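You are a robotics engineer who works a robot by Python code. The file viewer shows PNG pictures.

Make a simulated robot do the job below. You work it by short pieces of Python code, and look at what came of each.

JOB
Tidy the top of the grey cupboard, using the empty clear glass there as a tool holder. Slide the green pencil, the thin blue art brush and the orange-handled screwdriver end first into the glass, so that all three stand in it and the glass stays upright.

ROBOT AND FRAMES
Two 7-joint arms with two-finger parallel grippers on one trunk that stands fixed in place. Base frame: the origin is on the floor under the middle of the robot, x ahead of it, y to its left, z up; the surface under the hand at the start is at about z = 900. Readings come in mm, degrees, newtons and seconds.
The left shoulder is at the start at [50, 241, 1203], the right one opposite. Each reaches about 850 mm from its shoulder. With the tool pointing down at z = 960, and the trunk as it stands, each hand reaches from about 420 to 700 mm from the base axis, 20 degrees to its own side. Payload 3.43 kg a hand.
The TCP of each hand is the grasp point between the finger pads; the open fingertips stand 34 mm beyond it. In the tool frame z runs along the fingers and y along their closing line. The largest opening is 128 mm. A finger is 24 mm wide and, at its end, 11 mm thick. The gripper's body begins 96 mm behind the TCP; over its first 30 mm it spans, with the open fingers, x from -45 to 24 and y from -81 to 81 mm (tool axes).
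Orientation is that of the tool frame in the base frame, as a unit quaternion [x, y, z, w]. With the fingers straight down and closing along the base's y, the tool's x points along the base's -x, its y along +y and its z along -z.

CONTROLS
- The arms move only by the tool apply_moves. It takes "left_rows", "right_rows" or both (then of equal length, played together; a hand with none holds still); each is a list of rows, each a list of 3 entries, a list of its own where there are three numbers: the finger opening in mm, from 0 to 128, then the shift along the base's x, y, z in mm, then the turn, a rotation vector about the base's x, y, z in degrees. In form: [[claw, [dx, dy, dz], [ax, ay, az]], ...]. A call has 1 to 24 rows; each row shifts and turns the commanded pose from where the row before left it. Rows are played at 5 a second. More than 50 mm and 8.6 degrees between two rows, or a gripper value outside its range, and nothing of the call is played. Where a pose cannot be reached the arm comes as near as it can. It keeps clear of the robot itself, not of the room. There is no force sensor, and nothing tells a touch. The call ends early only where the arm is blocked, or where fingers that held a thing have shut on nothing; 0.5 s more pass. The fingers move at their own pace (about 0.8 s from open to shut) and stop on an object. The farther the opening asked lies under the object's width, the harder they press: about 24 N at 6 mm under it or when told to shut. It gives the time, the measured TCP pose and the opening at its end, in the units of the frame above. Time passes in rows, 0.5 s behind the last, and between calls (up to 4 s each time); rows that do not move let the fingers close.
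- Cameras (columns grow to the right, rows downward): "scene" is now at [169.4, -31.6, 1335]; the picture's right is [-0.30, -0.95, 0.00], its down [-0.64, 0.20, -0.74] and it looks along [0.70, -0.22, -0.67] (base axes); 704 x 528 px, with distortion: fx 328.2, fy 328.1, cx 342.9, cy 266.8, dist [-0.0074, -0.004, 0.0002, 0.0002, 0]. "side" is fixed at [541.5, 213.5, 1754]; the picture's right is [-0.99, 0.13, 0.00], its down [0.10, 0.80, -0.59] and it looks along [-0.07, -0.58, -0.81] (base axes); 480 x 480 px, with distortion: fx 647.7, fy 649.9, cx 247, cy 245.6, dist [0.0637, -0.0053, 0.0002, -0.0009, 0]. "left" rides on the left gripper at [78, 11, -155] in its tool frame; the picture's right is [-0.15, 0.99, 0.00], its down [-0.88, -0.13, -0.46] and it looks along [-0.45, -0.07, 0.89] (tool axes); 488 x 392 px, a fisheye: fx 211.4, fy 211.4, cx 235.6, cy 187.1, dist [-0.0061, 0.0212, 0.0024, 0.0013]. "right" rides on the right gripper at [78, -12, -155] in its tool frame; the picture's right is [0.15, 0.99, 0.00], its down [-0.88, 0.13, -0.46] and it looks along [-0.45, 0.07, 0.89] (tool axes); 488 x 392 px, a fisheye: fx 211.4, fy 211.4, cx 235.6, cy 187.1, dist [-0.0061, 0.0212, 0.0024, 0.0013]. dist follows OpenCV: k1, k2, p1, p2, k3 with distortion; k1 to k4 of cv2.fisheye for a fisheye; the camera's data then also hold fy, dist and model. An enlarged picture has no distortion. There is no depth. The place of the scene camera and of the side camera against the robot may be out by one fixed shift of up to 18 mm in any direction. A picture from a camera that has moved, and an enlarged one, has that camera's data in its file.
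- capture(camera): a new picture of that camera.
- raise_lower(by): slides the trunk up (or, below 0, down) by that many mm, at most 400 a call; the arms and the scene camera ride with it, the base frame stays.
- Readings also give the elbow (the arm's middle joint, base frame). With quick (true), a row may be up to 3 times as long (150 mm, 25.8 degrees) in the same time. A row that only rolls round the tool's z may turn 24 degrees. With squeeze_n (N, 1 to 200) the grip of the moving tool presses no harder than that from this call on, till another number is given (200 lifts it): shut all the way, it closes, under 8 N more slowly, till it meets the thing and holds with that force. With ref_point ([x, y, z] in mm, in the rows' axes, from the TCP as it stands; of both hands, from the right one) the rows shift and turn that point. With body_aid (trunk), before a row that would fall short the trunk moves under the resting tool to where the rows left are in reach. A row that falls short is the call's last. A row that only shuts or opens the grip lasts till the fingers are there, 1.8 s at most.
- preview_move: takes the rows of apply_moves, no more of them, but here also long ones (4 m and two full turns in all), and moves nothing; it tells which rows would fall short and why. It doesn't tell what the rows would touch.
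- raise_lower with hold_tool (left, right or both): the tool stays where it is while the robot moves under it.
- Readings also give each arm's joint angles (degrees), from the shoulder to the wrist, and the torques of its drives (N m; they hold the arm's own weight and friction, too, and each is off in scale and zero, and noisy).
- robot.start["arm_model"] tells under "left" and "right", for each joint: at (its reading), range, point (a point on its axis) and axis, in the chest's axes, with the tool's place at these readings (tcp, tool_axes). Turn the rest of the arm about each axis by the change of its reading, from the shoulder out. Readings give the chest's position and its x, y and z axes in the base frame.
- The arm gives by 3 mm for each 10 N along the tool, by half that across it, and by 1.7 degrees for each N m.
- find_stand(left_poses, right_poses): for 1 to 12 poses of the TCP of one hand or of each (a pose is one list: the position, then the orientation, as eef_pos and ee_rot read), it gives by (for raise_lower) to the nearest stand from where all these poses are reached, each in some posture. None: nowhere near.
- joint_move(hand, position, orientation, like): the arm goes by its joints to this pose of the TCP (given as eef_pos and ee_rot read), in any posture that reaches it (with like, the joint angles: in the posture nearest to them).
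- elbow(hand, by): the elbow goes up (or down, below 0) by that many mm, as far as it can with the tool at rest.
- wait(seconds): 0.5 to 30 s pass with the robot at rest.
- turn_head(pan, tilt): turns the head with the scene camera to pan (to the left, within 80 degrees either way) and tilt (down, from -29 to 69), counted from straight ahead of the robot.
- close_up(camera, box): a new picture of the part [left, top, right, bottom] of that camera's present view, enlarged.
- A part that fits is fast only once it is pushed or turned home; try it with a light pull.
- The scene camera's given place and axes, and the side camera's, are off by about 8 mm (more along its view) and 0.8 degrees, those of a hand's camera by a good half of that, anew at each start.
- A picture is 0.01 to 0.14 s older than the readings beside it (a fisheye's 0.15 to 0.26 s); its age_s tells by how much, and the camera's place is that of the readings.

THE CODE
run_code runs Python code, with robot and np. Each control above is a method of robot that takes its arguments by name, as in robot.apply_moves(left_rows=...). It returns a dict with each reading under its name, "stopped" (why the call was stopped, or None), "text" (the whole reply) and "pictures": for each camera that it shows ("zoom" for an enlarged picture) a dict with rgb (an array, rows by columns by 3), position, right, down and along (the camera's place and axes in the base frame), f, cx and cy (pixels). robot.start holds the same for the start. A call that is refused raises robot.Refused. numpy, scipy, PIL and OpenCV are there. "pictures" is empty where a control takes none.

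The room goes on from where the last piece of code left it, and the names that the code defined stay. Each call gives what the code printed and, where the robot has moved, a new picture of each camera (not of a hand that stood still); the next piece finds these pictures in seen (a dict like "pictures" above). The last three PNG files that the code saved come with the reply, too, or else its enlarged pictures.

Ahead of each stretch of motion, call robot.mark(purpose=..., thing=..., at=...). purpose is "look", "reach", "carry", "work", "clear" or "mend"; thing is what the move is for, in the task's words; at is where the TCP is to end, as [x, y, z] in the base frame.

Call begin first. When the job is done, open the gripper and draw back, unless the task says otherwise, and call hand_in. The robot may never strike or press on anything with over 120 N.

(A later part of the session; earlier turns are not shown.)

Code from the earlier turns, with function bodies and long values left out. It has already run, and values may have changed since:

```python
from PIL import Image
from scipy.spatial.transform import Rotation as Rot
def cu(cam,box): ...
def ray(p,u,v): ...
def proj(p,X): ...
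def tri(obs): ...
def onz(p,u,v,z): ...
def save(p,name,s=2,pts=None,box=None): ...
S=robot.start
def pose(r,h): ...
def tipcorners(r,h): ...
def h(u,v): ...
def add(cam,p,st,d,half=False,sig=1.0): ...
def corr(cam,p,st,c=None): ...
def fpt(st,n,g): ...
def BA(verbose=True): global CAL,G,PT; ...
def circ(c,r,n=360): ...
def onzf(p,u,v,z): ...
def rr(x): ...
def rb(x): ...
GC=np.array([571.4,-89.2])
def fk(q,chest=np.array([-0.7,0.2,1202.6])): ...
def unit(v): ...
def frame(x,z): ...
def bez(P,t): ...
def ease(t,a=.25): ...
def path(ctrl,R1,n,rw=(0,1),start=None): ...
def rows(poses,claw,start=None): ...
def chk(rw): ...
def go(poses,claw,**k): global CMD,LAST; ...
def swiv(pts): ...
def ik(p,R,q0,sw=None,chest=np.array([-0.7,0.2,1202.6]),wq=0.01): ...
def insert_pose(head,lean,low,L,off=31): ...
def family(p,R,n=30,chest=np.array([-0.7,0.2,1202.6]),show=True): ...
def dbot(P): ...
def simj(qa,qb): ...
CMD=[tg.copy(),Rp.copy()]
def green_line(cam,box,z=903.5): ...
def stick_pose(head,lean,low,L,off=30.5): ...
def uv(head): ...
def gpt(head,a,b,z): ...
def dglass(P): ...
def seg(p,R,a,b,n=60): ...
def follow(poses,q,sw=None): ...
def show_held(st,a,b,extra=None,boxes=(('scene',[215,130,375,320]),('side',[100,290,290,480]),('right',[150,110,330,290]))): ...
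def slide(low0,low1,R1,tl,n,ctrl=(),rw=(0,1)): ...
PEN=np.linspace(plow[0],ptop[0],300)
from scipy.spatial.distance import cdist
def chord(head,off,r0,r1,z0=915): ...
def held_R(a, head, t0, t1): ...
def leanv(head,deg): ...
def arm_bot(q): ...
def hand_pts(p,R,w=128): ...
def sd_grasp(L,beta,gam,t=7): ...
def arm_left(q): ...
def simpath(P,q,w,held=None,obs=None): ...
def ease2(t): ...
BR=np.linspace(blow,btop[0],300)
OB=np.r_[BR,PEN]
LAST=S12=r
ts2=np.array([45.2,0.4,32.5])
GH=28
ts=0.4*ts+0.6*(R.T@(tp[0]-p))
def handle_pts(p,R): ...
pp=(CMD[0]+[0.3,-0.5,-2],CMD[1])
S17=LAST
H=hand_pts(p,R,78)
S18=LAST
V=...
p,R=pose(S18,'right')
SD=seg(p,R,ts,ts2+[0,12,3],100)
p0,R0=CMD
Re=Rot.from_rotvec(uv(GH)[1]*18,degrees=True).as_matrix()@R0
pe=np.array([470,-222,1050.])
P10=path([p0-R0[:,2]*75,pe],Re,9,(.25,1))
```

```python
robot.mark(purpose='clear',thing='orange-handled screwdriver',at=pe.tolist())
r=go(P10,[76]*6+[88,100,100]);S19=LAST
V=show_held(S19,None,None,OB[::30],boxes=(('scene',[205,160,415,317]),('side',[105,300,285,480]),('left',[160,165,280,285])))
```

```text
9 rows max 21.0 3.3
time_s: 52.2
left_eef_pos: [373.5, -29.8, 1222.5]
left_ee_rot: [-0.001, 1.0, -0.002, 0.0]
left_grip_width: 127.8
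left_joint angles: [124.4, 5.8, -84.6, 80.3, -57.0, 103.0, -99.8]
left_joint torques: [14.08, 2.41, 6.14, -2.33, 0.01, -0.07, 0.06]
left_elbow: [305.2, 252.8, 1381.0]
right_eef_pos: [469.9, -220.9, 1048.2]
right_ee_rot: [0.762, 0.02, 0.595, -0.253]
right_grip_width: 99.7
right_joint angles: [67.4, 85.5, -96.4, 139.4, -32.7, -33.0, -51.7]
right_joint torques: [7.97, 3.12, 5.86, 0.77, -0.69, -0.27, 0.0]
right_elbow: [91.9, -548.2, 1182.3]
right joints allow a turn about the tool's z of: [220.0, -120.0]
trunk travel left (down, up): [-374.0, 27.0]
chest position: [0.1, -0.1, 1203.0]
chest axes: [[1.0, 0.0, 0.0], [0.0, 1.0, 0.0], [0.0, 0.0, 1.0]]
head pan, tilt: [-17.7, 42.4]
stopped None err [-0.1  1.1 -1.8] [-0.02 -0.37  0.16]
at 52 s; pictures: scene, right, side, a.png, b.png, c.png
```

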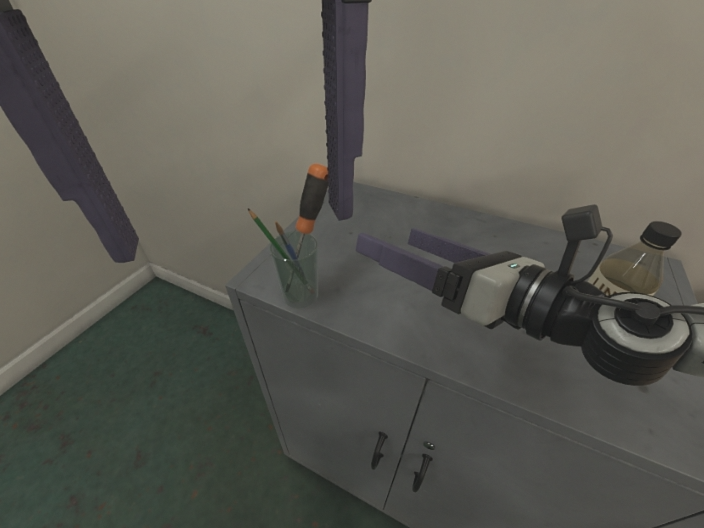

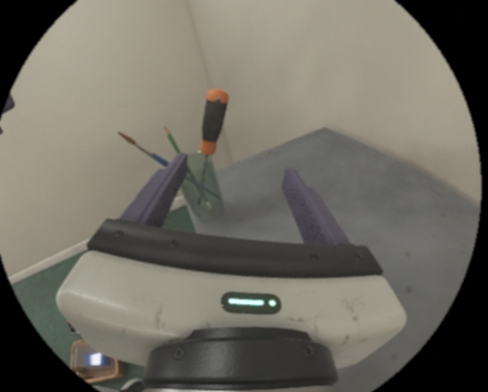

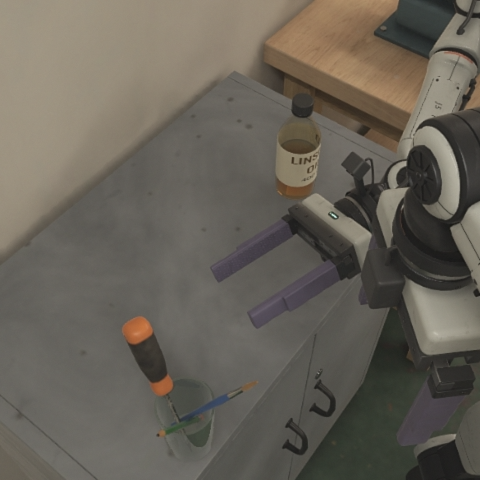

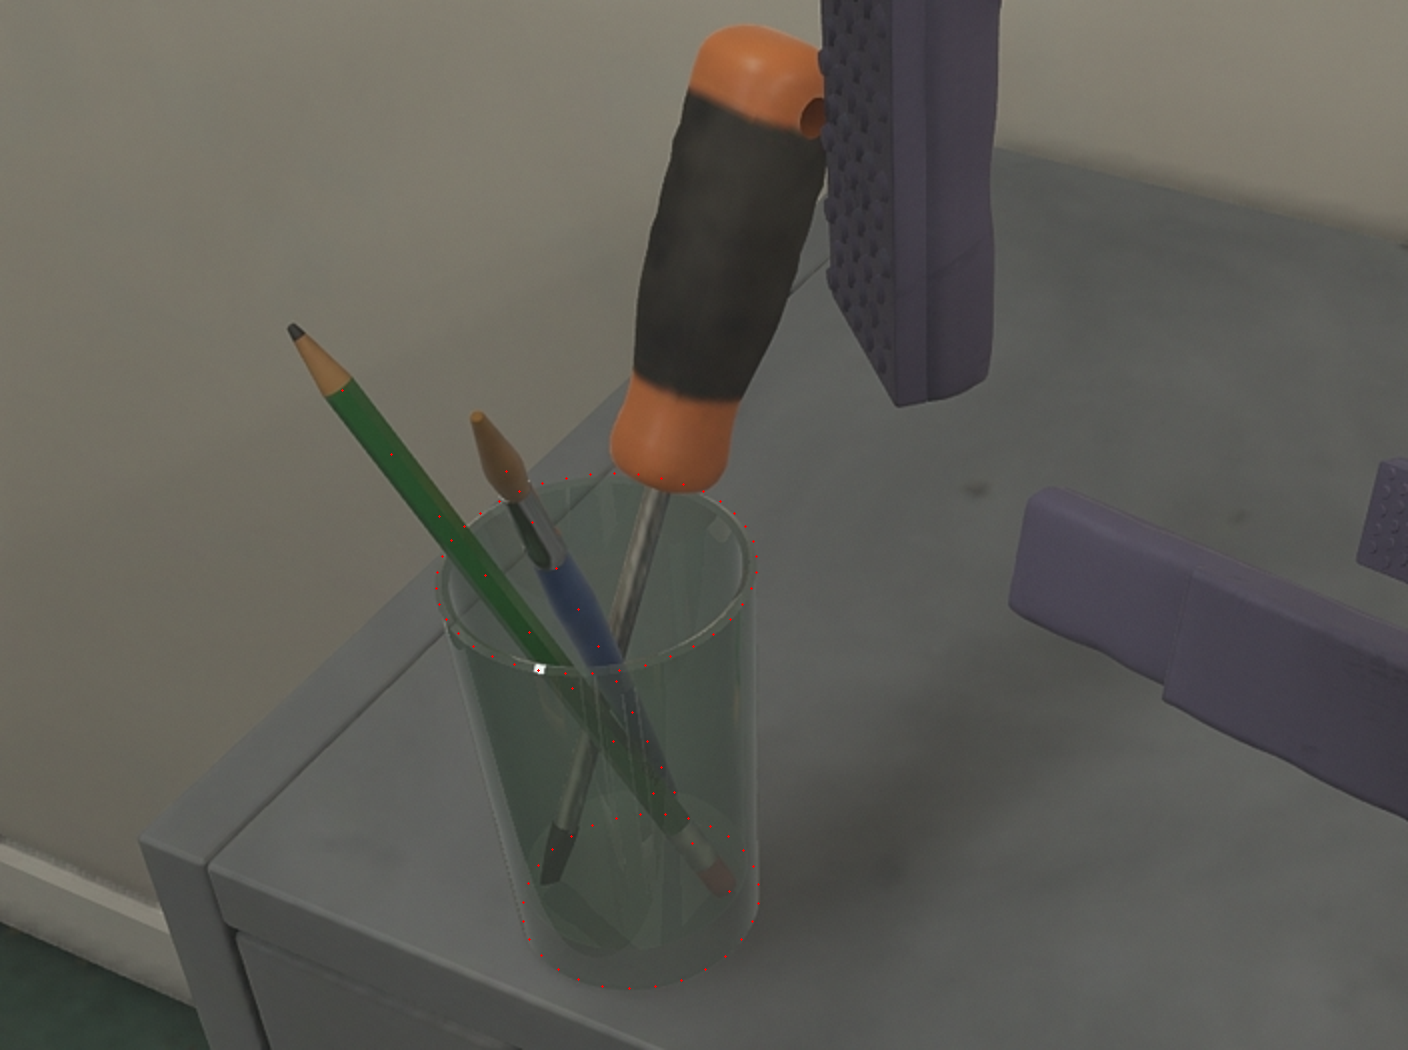

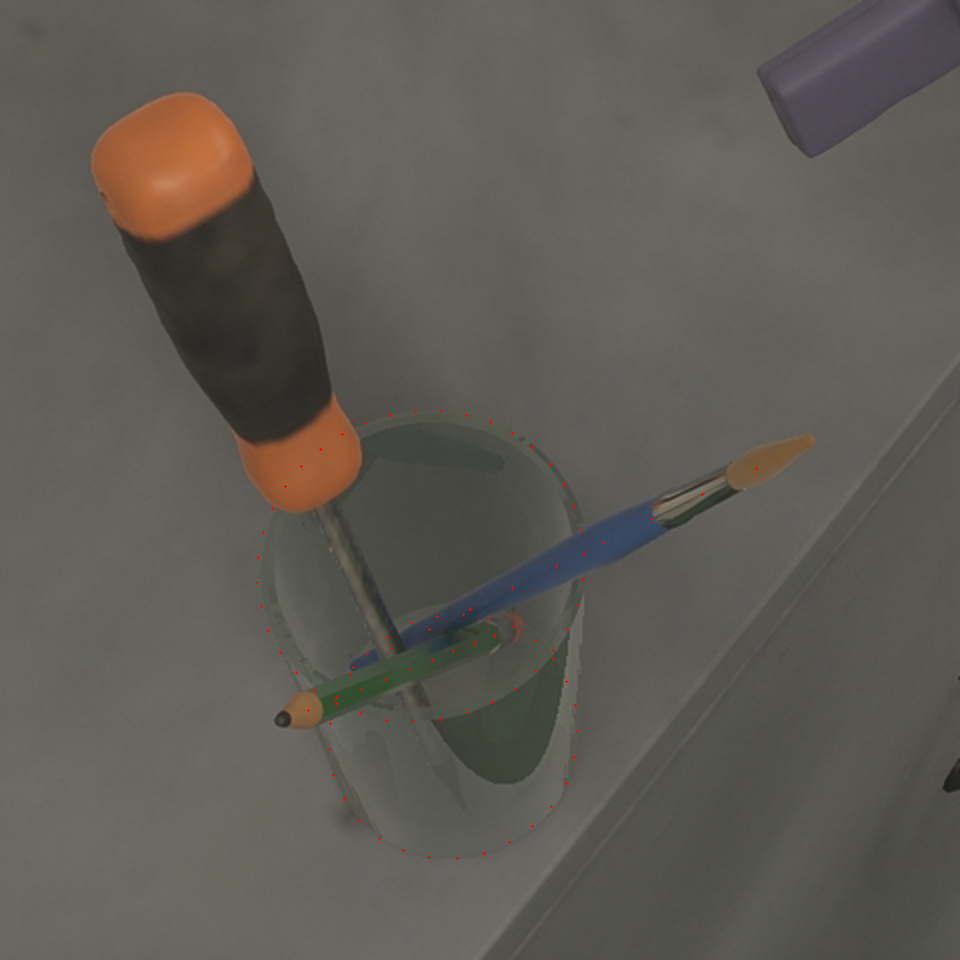

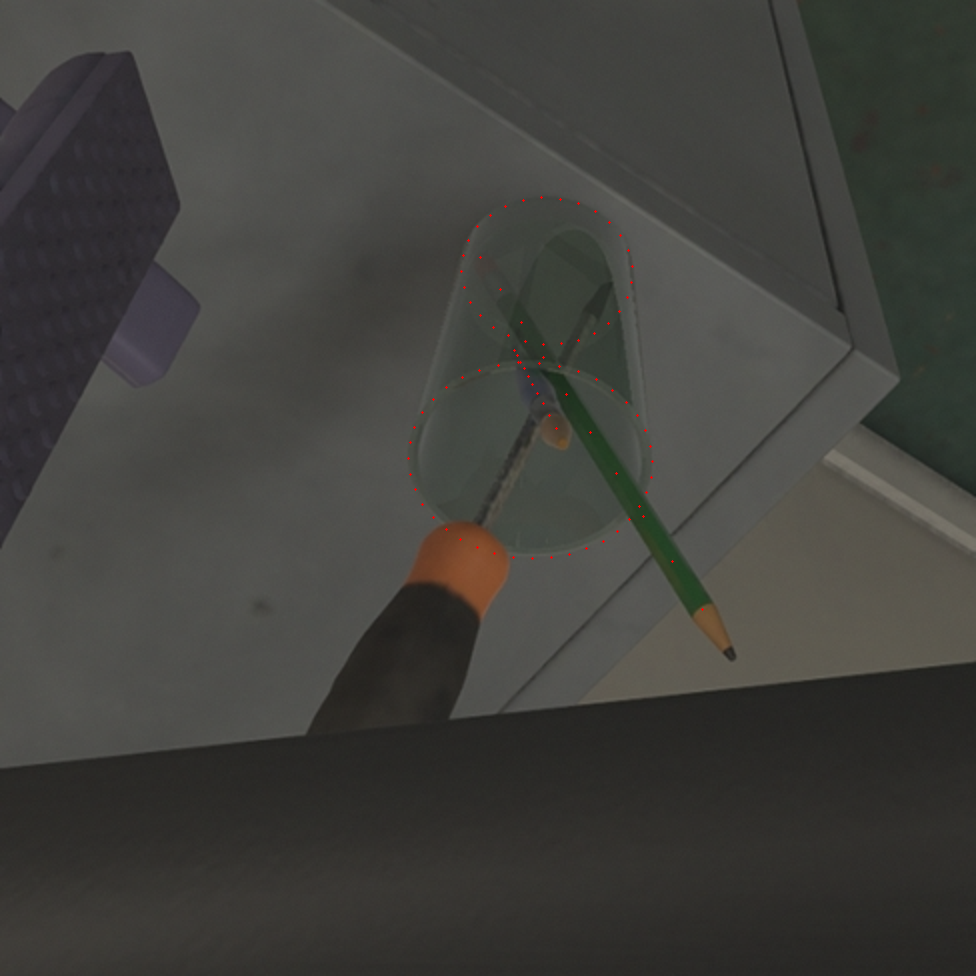

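```python
lo=tri([(V[0],*h(549,884)),(V[1],*h(463,806)),(V[2],*h(610,284))]);hi=tri([(V[0],*h(765,52)),(V[1],*h(170,148))])
print('screwdriver tip',lo,'butt',hi)
for n,a,b in(('pencil',PEN[0],PEN[-1]),('brush',BR[0],BR[-1]),('screwdriver',lo[0],hi[0])):
    print(n,'low end r,z',np.linalg.norm(a[:2]-GC).round(1),a[2],'lean',np.degrees(np.arccos(unit(b-a)[2])).round(1))
a=S['pictures']['side']['rgb'][85:205,255:345];b=seen['side']['rgb'][85:205,255:345]
Image.fromarray(np.hstack([a,b])).resize((720,480),Image.BICUBIC).save('bottle.png')
save(cu('right',[110,80,260,230]),'c.png',2)
```

```text
screwdriver tip (array([570.1, -66.3, 914.4]), [0.5, 0.2, 0.6]) butt (array([ 612.2, -144.6, 1106.2]), [0.2, 0.2])
pencil low end r,z 26.5 913.3 lean 29.3
brush low end r,z 27.1 912.8 lean 29.5
screwdriver low end r,z 22.9 914.4 lean 24.9
at 52 s; pictures: bottle.png, c.png
```

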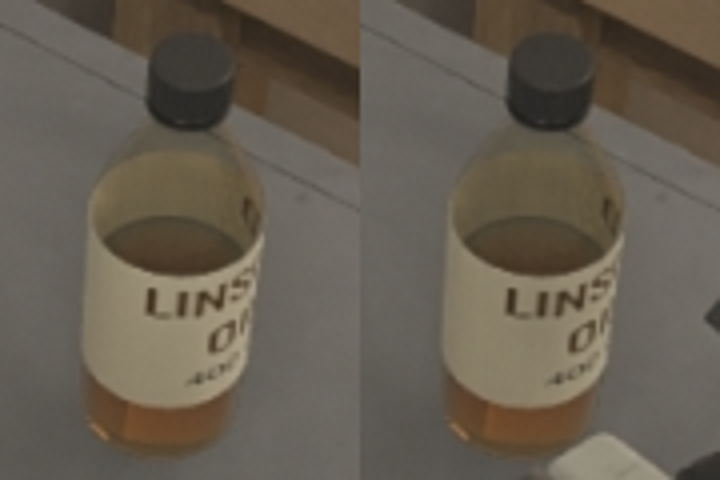

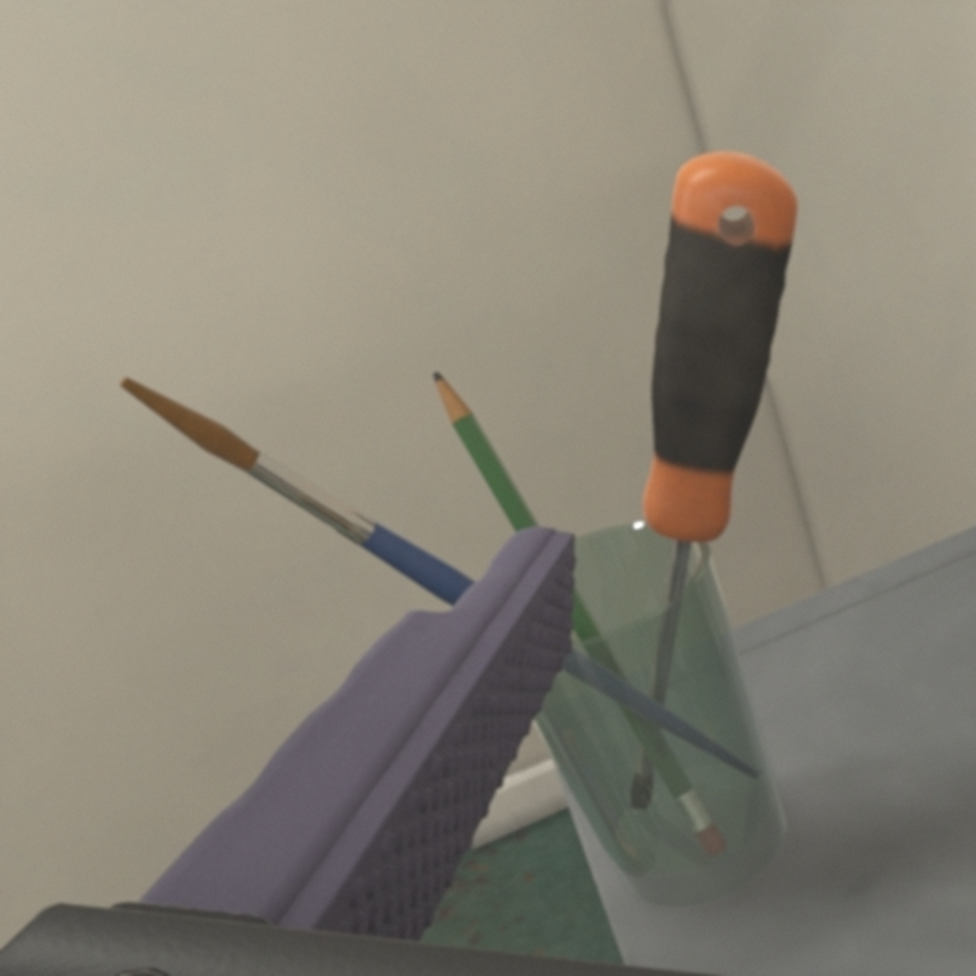

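Request:
hand_in()

```text
Handed in.
```

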